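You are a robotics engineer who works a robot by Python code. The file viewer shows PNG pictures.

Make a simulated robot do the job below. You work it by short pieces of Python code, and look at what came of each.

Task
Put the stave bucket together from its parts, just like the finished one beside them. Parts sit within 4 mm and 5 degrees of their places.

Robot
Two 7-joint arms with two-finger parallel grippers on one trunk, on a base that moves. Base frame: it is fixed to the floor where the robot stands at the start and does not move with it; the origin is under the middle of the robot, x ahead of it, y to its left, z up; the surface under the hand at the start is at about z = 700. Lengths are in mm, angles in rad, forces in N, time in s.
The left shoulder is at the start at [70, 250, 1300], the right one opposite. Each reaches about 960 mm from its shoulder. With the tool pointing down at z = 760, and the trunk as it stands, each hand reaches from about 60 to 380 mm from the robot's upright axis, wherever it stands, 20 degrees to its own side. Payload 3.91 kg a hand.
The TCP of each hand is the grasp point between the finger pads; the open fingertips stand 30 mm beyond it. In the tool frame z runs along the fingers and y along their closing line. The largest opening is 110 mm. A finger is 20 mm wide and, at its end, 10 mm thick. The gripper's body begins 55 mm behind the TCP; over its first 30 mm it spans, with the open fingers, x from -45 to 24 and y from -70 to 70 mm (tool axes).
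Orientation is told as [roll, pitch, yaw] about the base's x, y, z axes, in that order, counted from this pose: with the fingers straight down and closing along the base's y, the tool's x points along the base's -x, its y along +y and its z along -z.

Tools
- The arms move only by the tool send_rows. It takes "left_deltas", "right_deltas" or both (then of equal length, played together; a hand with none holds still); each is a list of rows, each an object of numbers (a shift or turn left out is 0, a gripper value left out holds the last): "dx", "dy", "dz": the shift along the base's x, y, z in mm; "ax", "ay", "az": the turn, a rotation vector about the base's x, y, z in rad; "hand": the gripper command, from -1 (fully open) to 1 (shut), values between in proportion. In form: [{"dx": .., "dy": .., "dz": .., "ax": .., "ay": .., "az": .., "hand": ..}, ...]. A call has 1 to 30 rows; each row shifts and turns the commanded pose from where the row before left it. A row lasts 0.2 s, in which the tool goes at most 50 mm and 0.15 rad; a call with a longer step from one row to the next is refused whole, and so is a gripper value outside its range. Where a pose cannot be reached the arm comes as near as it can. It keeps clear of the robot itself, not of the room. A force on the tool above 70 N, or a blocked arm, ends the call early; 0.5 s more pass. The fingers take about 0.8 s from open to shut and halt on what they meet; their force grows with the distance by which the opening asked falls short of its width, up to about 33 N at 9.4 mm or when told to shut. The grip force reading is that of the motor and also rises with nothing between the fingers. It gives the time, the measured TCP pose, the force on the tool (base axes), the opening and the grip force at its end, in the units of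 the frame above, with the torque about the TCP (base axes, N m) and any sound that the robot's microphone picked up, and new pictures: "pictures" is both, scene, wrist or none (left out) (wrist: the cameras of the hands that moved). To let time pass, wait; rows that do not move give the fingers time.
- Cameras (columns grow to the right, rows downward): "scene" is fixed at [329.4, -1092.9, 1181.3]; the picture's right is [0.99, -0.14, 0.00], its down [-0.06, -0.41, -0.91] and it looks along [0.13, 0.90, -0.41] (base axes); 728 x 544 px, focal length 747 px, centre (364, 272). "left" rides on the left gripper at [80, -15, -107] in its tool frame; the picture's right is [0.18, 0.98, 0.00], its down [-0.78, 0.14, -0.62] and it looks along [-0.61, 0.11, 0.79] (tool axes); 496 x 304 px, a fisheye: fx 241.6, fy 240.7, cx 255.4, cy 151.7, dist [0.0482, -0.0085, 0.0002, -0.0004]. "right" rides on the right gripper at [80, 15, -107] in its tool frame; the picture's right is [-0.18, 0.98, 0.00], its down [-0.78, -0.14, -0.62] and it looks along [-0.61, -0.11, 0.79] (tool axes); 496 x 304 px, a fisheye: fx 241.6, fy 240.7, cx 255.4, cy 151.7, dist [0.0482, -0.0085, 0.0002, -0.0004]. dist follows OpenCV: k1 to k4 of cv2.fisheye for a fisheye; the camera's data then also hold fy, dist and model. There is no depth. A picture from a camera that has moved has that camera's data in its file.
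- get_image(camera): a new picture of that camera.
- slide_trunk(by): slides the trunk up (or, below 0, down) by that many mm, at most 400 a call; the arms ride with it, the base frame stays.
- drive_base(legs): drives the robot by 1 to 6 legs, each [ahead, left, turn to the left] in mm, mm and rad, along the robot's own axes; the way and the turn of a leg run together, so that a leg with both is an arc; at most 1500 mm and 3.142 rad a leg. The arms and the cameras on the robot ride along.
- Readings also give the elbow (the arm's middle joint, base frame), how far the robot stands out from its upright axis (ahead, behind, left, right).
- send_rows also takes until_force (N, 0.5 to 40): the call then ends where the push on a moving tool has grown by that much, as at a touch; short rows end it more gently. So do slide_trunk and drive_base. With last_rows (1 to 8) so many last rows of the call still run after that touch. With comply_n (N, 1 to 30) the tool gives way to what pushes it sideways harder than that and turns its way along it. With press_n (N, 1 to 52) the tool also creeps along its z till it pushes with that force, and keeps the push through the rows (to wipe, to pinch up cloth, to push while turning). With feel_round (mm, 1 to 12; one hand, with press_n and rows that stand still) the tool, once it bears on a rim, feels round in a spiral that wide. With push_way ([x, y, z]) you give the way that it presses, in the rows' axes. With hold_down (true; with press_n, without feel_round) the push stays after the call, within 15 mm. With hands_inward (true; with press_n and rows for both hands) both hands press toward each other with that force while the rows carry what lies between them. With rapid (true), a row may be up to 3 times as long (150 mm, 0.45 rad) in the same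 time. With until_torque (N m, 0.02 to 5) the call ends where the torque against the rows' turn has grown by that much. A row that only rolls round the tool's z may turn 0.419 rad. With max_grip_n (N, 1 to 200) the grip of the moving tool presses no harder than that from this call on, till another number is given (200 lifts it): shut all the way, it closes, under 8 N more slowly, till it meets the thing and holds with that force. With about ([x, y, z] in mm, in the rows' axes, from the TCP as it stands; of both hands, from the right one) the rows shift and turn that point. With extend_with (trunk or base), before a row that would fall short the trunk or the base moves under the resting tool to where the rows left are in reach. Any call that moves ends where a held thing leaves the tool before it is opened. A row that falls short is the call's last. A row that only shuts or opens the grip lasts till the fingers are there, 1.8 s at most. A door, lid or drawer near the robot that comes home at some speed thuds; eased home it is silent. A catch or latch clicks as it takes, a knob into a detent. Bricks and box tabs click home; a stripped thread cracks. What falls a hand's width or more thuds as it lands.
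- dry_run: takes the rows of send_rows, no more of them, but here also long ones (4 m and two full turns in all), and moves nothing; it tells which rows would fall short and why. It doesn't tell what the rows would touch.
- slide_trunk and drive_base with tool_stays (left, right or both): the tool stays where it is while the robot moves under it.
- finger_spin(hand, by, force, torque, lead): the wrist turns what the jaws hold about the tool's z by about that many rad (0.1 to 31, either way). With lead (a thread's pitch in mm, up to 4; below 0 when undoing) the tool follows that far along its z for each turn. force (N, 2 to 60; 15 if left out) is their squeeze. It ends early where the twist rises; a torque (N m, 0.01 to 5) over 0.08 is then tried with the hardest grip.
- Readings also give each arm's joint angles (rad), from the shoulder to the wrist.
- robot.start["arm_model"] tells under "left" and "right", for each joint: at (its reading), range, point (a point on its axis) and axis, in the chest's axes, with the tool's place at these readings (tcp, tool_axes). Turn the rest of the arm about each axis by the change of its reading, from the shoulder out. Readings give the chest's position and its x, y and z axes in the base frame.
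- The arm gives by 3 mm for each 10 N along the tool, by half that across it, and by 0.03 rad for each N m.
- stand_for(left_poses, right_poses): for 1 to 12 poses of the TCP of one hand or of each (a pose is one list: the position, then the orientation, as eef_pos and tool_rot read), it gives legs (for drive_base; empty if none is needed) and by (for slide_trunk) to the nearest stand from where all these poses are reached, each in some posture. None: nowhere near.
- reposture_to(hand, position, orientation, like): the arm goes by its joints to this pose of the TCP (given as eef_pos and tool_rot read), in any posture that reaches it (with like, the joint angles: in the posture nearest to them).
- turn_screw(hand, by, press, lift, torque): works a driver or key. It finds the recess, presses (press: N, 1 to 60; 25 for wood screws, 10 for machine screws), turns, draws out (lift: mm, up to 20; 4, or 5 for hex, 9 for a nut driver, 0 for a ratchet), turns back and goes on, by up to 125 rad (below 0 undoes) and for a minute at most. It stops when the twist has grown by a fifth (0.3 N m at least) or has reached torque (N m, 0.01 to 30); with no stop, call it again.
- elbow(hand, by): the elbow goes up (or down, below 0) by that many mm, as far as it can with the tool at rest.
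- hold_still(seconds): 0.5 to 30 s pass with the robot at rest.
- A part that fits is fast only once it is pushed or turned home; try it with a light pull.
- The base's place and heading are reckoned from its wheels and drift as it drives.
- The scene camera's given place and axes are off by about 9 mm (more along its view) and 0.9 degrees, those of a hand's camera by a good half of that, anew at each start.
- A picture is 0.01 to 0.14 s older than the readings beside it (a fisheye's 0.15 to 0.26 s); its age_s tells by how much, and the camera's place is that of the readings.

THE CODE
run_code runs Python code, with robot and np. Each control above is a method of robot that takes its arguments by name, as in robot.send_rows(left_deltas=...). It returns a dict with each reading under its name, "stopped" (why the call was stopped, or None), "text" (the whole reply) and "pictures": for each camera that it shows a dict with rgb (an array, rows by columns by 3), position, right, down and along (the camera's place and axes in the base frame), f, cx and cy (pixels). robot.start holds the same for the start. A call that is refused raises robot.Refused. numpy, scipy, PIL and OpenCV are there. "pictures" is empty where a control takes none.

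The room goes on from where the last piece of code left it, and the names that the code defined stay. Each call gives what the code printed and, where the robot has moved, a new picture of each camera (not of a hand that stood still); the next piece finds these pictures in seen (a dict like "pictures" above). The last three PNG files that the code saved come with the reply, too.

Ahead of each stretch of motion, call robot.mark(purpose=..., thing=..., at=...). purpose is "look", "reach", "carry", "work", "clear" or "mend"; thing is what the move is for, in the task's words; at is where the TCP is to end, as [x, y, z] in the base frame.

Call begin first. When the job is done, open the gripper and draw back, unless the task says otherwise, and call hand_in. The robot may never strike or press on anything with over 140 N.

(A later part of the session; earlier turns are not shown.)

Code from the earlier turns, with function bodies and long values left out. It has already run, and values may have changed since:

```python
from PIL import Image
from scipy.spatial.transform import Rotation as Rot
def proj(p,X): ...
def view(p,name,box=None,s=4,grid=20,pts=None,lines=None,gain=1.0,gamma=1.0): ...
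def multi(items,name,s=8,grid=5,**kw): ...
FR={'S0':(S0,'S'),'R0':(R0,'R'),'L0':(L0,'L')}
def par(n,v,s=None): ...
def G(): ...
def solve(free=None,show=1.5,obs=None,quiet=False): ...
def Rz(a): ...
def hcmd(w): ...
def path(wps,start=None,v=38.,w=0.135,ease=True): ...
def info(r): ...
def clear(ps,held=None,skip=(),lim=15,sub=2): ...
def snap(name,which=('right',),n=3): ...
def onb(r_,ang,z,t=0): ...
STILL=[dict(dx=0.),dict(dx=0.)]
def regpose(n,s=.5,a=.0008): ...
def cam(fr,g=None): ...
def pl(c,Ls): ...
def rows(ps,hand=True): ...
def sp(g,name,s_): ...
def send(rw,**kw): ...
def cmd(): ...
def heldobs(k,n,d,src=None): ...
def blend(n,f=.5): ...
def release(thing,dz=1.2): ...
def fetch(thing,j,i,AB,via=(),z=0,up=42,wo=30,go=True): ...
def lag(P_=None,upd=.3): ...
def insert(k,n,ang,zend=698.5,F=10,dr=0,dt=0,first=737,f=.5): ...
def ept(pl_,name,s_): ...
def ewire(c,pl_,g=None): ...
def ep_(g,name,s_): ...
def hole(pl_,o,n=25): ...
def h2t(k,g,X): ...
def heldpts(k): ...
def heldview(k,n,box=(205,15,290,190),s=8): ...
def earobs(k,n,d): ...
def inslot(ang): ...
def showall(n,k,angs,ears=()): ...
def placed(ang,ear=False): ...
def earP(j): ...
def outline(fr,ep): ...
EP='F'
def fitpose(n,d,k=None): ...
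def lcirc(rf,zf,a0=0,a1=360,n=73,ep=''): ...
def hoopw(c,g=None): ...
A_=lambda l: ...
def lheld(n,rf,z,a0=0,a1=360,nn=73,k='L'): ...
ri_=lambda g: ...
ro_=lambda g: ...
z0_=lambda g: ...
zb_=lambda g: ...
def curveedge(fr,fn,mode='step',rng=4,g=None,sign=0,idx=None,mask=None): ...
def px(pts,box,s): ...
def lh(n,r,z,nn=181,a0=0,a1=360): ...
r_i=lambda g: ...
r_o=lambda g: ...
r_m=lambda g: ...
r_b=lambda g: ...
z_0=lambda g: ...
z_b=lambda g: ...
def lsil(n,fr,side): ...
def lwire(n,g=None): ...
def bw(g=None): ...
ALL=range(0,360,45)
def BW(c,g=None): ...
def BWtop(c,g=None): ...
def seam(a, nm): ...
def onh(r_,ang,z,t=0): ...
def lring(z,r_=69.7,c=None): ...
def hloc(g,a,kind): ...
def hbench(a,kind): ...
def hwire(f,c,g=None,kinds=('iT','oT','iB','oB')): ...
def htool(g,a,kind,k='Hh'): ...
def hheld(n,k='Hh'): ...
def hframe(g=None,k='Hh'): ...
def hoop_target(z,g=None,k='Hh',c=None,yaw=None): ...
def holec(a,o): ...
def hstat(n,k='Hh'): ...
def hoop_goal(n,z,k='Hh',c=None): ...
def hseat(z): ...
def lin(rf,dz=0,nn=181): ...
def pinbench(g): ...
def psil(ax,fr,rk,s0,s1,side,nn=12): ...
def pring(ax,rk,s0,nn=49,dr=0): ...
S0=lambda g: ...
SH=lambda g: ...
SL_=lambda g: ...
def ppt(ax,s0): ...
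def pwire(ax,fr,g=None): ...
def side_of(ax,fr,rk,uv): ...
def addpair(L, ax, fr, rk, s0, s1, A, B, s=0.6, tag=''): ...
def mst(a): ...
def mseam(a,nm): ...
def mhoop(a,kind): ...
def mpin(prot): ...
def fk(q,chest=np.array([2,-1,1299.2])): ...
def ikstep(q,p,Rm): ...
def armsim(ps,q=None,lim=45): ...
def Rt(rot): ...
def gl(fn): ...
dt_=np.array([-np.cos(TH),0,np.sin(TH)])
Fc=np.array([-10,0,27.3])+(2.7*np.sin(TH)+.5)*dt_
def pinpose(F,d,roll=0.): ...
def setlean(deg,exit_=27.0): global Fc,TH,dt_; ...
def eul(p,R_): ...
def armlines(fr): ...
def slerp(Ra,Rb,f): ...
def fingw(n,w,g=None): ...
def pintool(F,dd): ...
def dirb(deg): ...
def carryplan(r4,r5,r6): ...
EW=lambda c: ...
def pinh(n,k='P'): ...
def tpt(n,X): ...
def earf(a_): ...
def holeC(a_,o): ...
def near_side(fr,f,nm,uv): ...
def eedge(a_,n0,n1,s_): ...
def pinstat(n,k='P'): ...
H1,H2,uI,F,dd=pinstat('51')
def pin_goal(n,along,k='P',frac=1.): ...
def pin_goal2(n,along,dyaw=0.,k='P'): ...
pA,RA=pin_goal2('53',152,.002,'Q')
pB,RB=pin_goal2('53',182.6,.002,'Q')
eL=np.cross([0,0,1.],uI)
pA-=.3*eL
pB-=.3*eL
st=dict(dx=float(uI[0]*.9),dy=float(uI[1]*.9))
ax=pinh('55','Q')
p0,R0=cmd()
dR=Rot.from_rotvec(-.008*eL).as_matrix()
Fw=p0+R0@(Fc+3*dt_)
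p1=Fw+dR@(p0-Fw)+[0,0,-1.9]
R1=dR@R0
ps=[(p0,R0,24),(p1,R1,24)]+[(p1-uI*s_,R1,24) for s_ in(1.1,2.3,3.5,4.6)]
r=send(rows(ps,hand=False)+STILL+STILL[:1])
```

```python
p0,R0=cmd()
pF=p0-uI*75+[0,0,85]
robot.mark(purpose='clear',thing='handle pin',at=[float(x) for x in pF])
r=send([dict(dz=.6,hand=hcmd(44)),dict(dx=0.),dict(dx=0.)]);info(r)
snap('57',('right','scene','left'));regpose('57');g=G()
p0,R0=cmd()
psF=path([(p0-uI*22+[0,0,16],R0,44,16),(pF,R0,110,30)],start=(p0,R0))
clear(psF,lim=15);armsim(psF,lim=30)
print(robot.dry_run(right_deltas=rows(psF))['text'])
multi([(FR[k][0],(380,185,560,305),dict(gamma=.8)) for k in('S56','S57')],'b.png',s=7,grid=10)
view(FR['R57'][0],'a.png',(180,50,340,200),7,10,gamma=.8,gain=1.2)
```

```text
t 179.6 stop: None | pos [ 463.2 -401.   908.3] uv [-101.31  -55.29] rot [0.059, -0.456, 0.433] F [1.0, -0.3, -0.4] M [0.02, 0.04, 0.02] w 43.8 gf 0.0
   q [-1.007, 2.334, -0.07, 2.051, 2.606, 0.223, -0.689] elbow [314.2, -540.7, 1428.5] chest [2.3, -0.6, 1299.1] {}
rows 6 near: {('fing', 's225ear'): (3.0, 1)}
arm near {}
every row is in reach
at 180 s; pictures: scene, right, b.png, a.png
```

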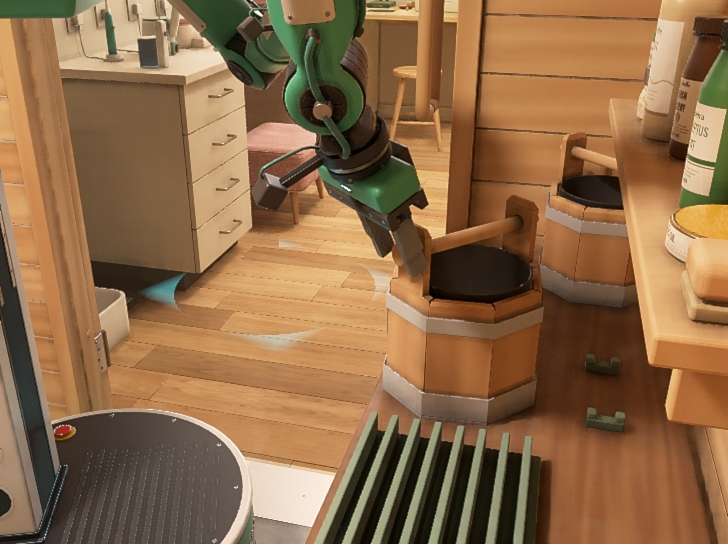

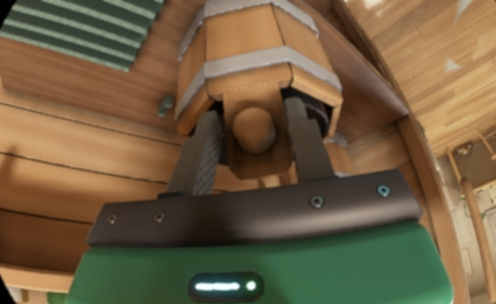

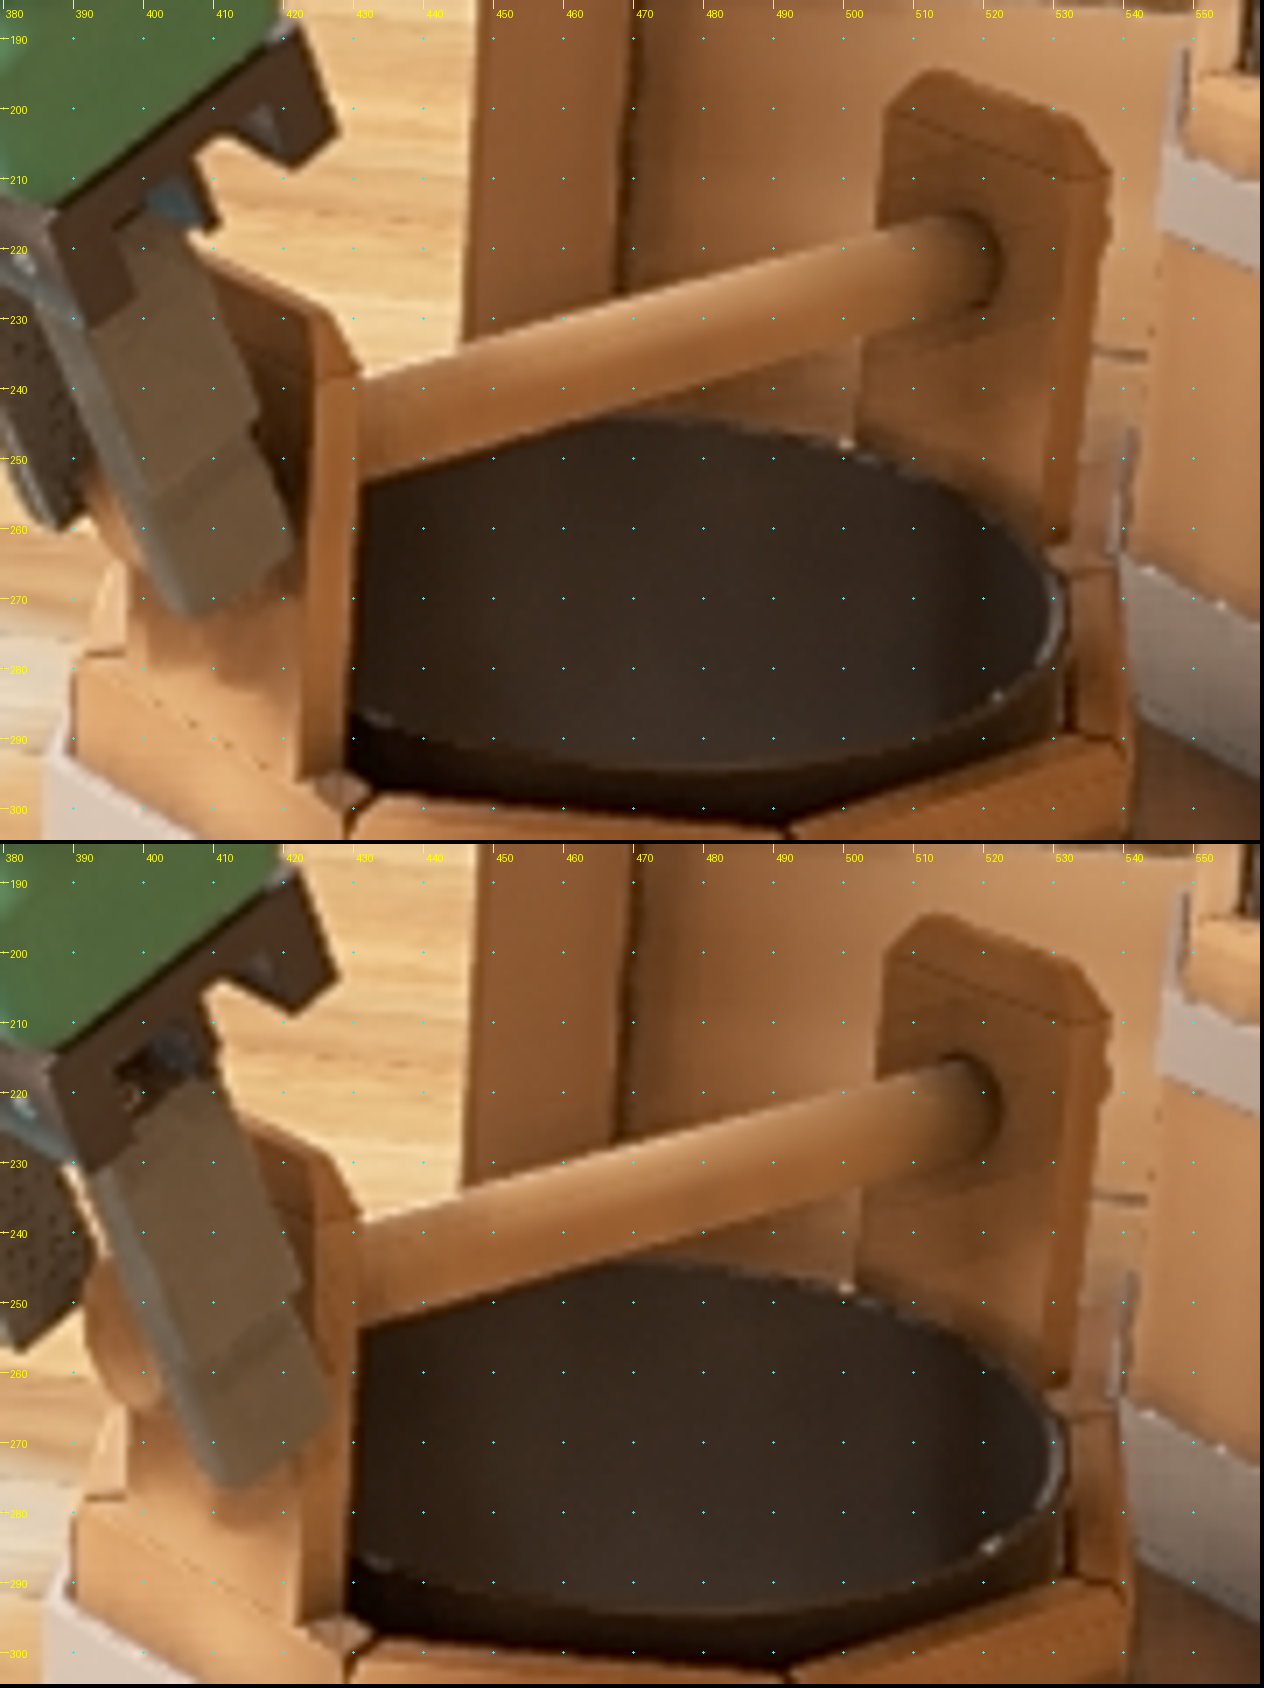

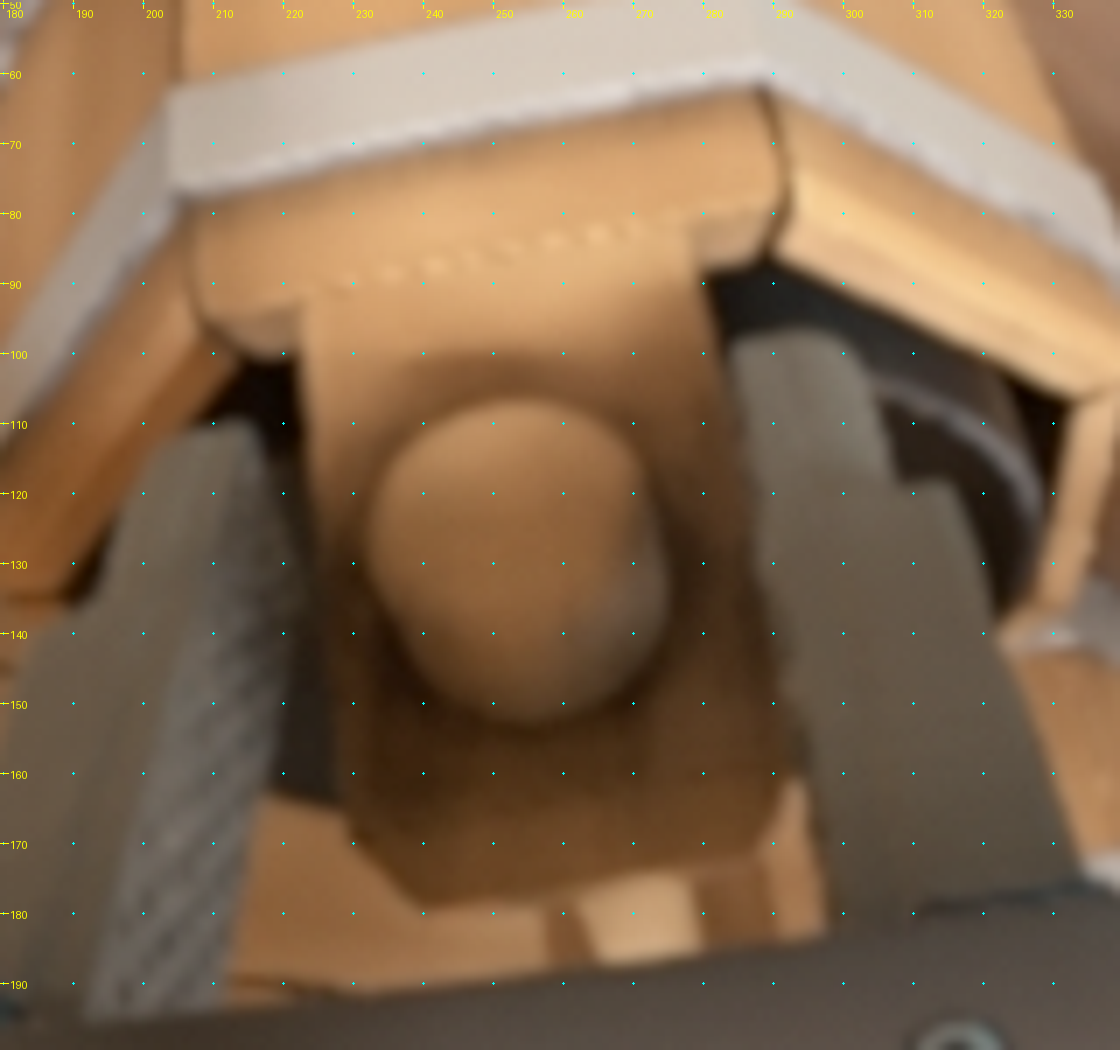

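```python
r=send(rows(psF)+STILL+STILL[:1]);info(r)
snap('58',('right','scene','left'));regpose('58');g=G()
view(FR['S58'][0],'b.png',(370,120,650,435),4.4,20,gamma=.85)
view(FR['R58'][0],'a.png',(150,0,370,200),6,10,gamma=.8)
view(FR['L58'][0],'c.png',(0,40,150,230),6,10,gamma=.8)
```

```text
t 181.6 stop: None | pos [ 393.8 -435.   992.9] uv [-151.7  -113.89] rot [0.061, -0.457, 0.43] F [-0.5, -0.5, -0.1] M [0.0, -0.02, -0.01] w 109.9 gf 0.1
   q [-0.525, 2.272, -0.457, 2.257, 2.414, 0.119, -0.627] elbow [214.5, -560.6, 1505.2] chest [1.9, -0.7, 1299.4] {}
at 182 s; pictures: scene, right, b.png, a.png, c.png
```

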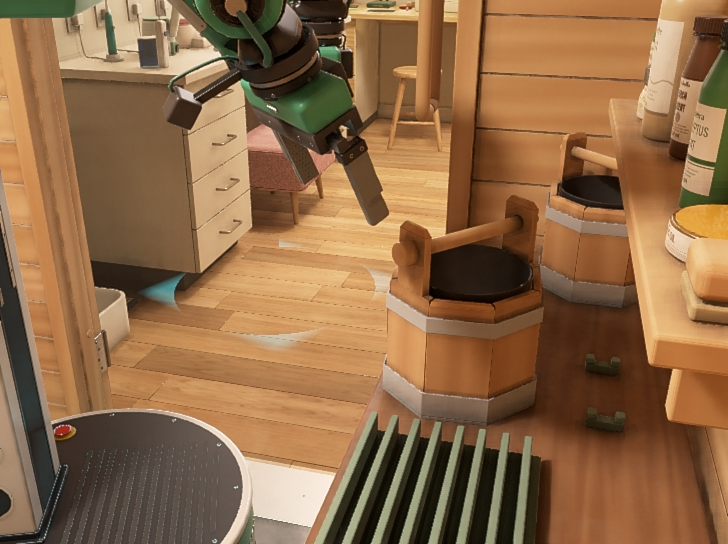

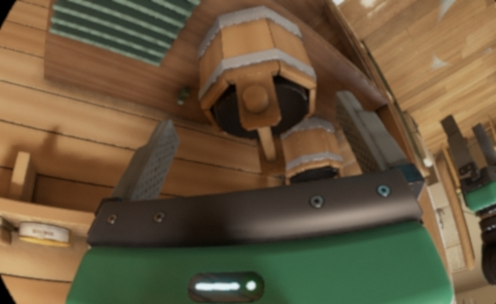

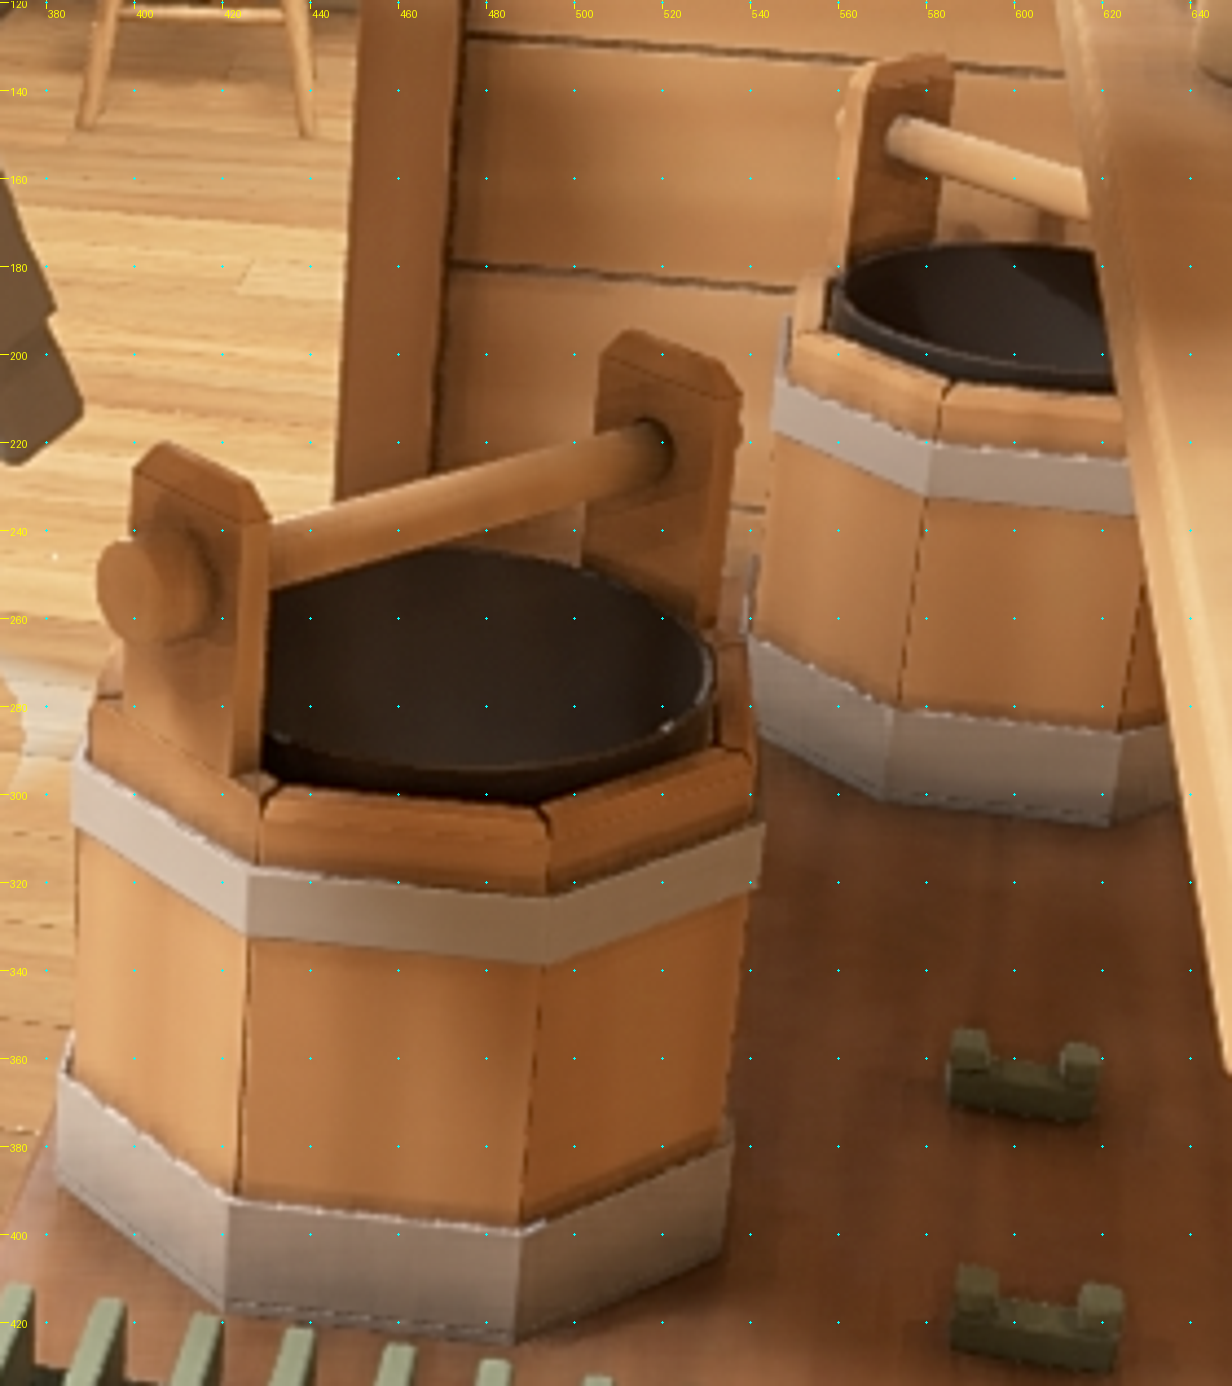

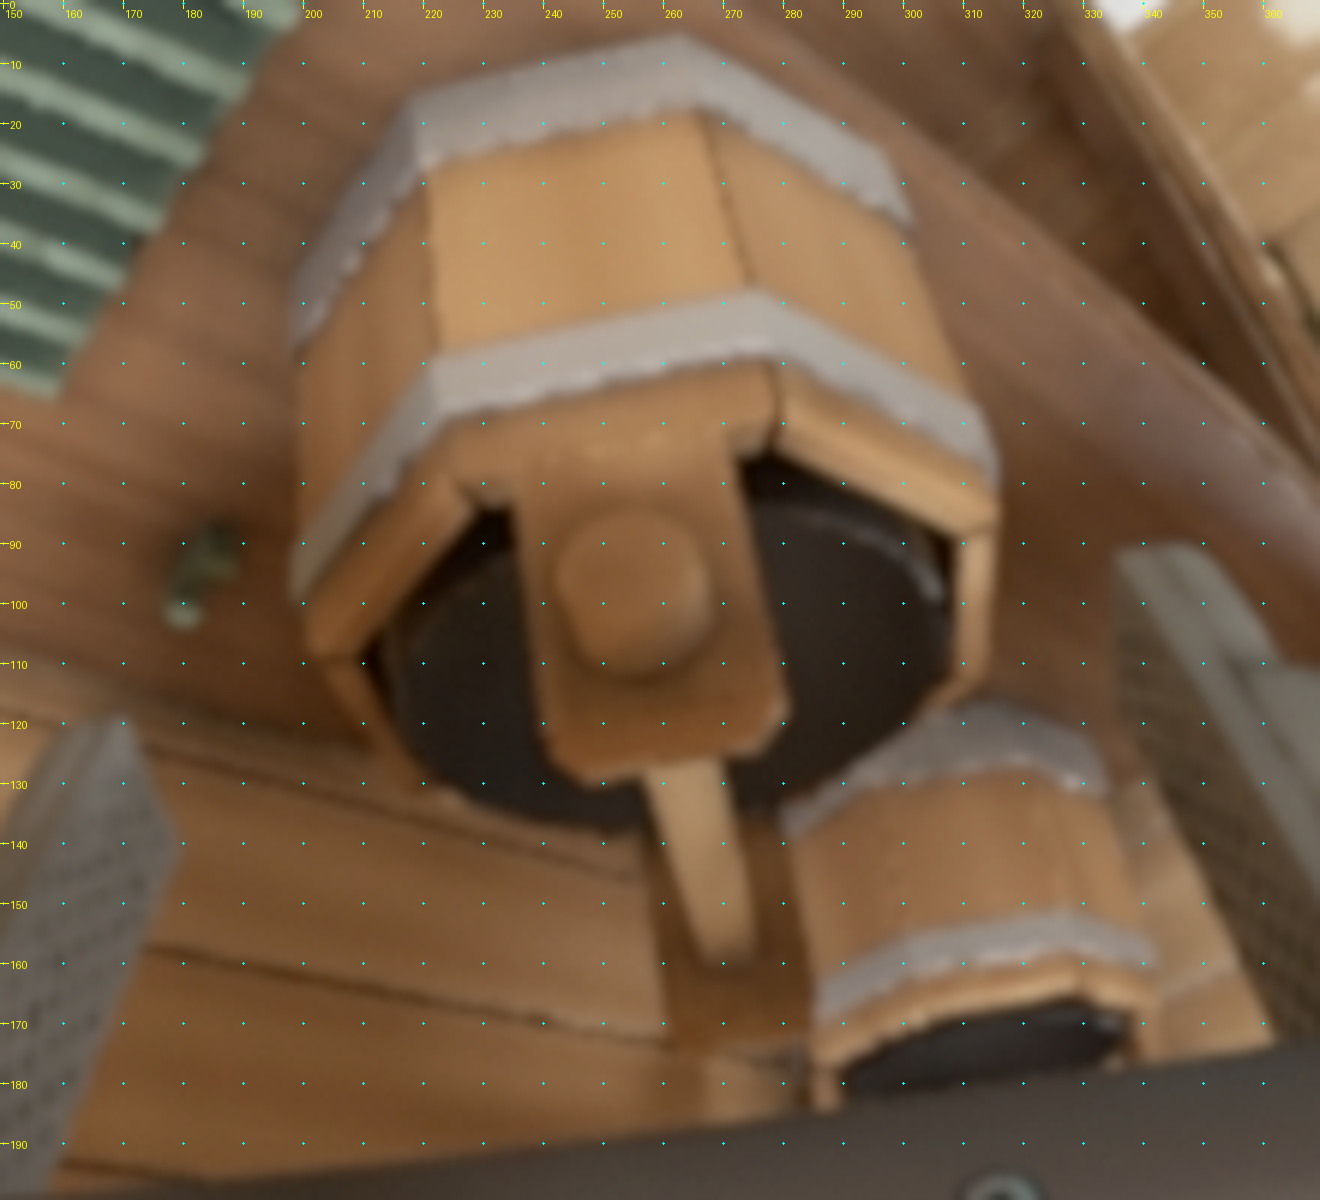

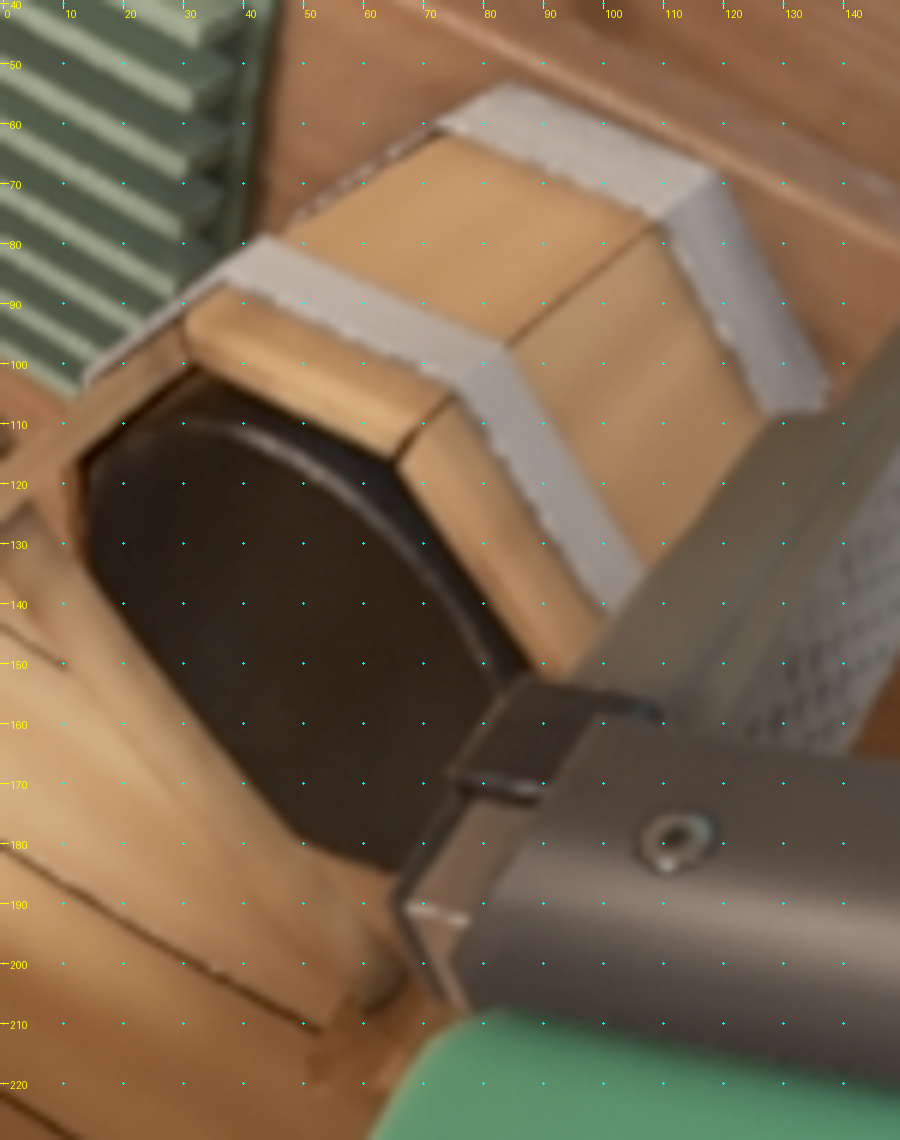

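```python
g=G()
for k,v,s_ in (('fx',0,3),('fy',0,3),('fz',808,3),('frx',0,.03),('fry',0,.03),('frz',0,.03)): par(k,v,s_)
def hfin(a,kind): return lambda g:Rz(g['byaw'+EP])@(Rot.from_rotvec([g['frx'],g['fry'],g['frz']]).apply(hloc(g,a,kind))+[g['fx'],g['fy'],g['fz']])+[g['bx'+EP],g['by'+EP],0]
FO=[]
for a_,k,xy in [(247.5,'oB',(246,937)),(247.5,'oT',(249,871)),(292.5,'oB',(543,965)),(292.5,'oT',(548,899)),(337.5,'oB',(759,887)),(337.5,'oT',(766,825)),(202.5,'oB',(71,826)),(202.5,'oT',(73,763))]: FO.append(('S58',hfin(a_,k),px([xy],(370,120),4.4)[0],.5,'h'))
for a_,k,xy in [(202.5,'oB',(266,234)),(157.5,'oB',(504,343)),(157.5,'oT',(458,388))]: FO.append(('L58',hfin(a_,k),px([xy],(0,40),6)[0],.7,'h'))
for a_,k,xy in [(112.5,'oB',(1110,222)),(112.5,'oT',(1100,278))]: FO.append(('R43',hfin(a_,k),px([xy],(0,0),4.5)[0],1.5,'h'))
sd=solve(['fx','fy','fz','frx','fry','frz'],obs=FO,show=1.2);g=G();print('hoop',{k:(round(g[k],3),round(sd[k],3)) for k in sd})
# pin: nominal place = head front on the upright ear
def pnom(sh):
    def ax(g):
        F=onb(82.5-sh,225,887.8);d=(onb(82.5,45,887.8)-onb(82.5,225,887.8))/165;return F-g['phl']*d,d
    return ax
g0=dict(g,ldx=0,ldy=0,lrx=0,lry=0)
gn=dict(g,**{f's{a}_{q}':v for a in ALL for q,v in(('t',0),('lean',0),('r',73.))})
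c=cam('S58')
view(FR['S58'][0],'b.png',(380,185,555,345),8.5,10,gamma=.8,lines=pwire(pnom(0),'S58')+[proj(c,lin(r_m)(g0))]+sum([ewire(c,inslot(a),gn)[:6] for a in(45,225)],[])+[x for a in(225,270,315,0) for x in pl(c,[[inslot(a)(gn,sp(gn,nm,1)),inslot(a)(gn,sp(gn,nm,-1))] for nm in('ot',)])])
Image.fromarray(np.concatenate([FR['S0'][0]['rgb'],FR['S58'][0]['rgb']],1).astype(np.uint8)).save('a.png')
```

```text
off R43 h [-0.47  1.61]
  off R43 h [-0.13 -4.1 ]
hoop {'fx': (0.157, np.float64(0.336)), 'fy': (-1.971, np.float64(0.66)), 'fz': (808.352, np.float64(0.452)), 'frx': (-0.006, np.float64(0.007)), 'fry': (-0.004, np.float64(0.004)), 'frz': (-0.012, np.float64(0.005))}
at 182 s; pictures: b.png, a.png
```

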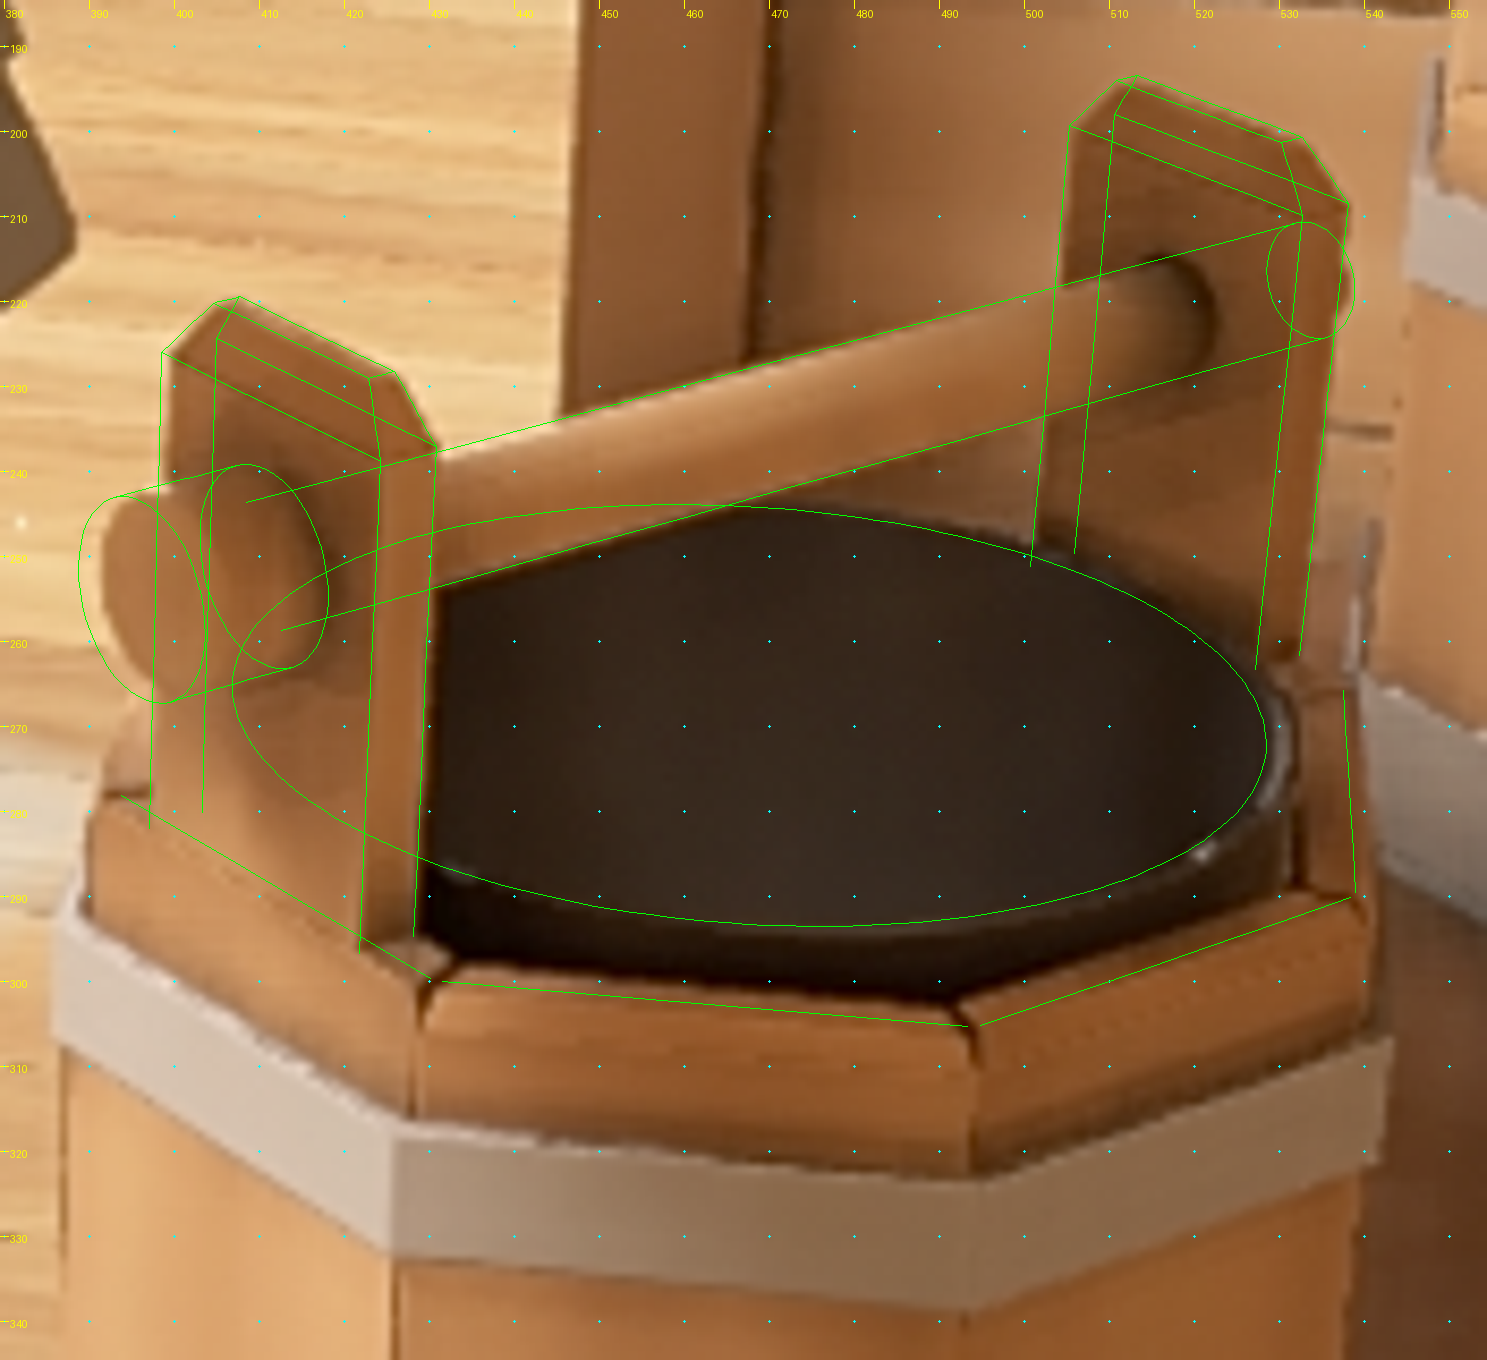

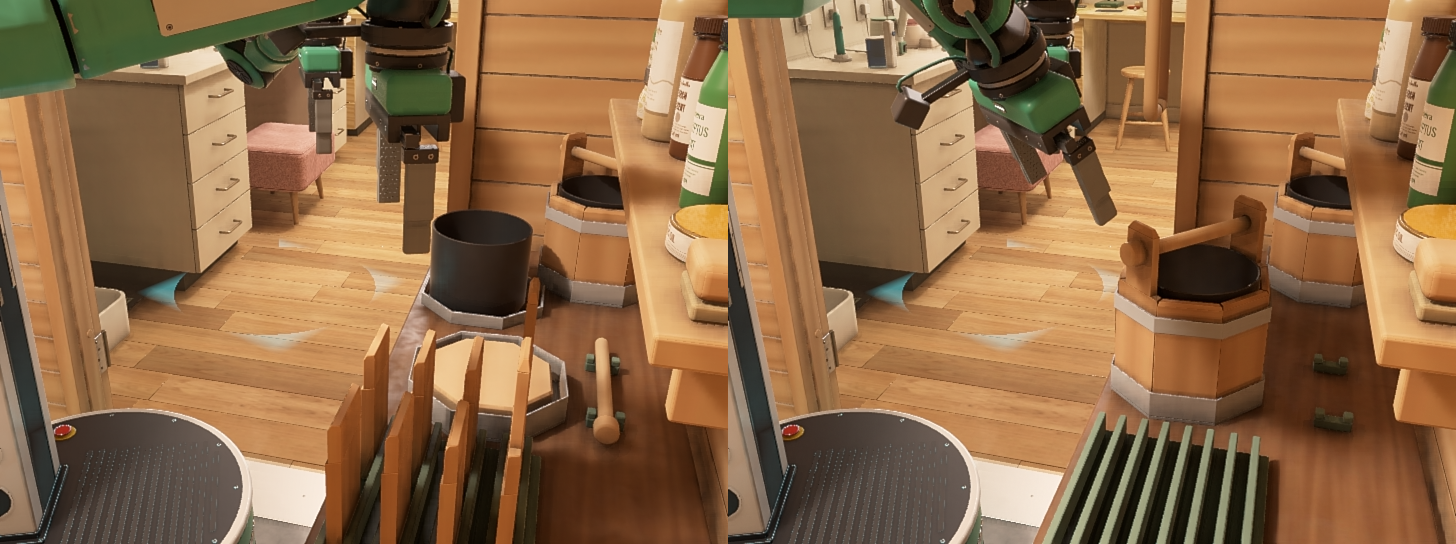

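Request:
hand_in()

```text
Handed in.
```

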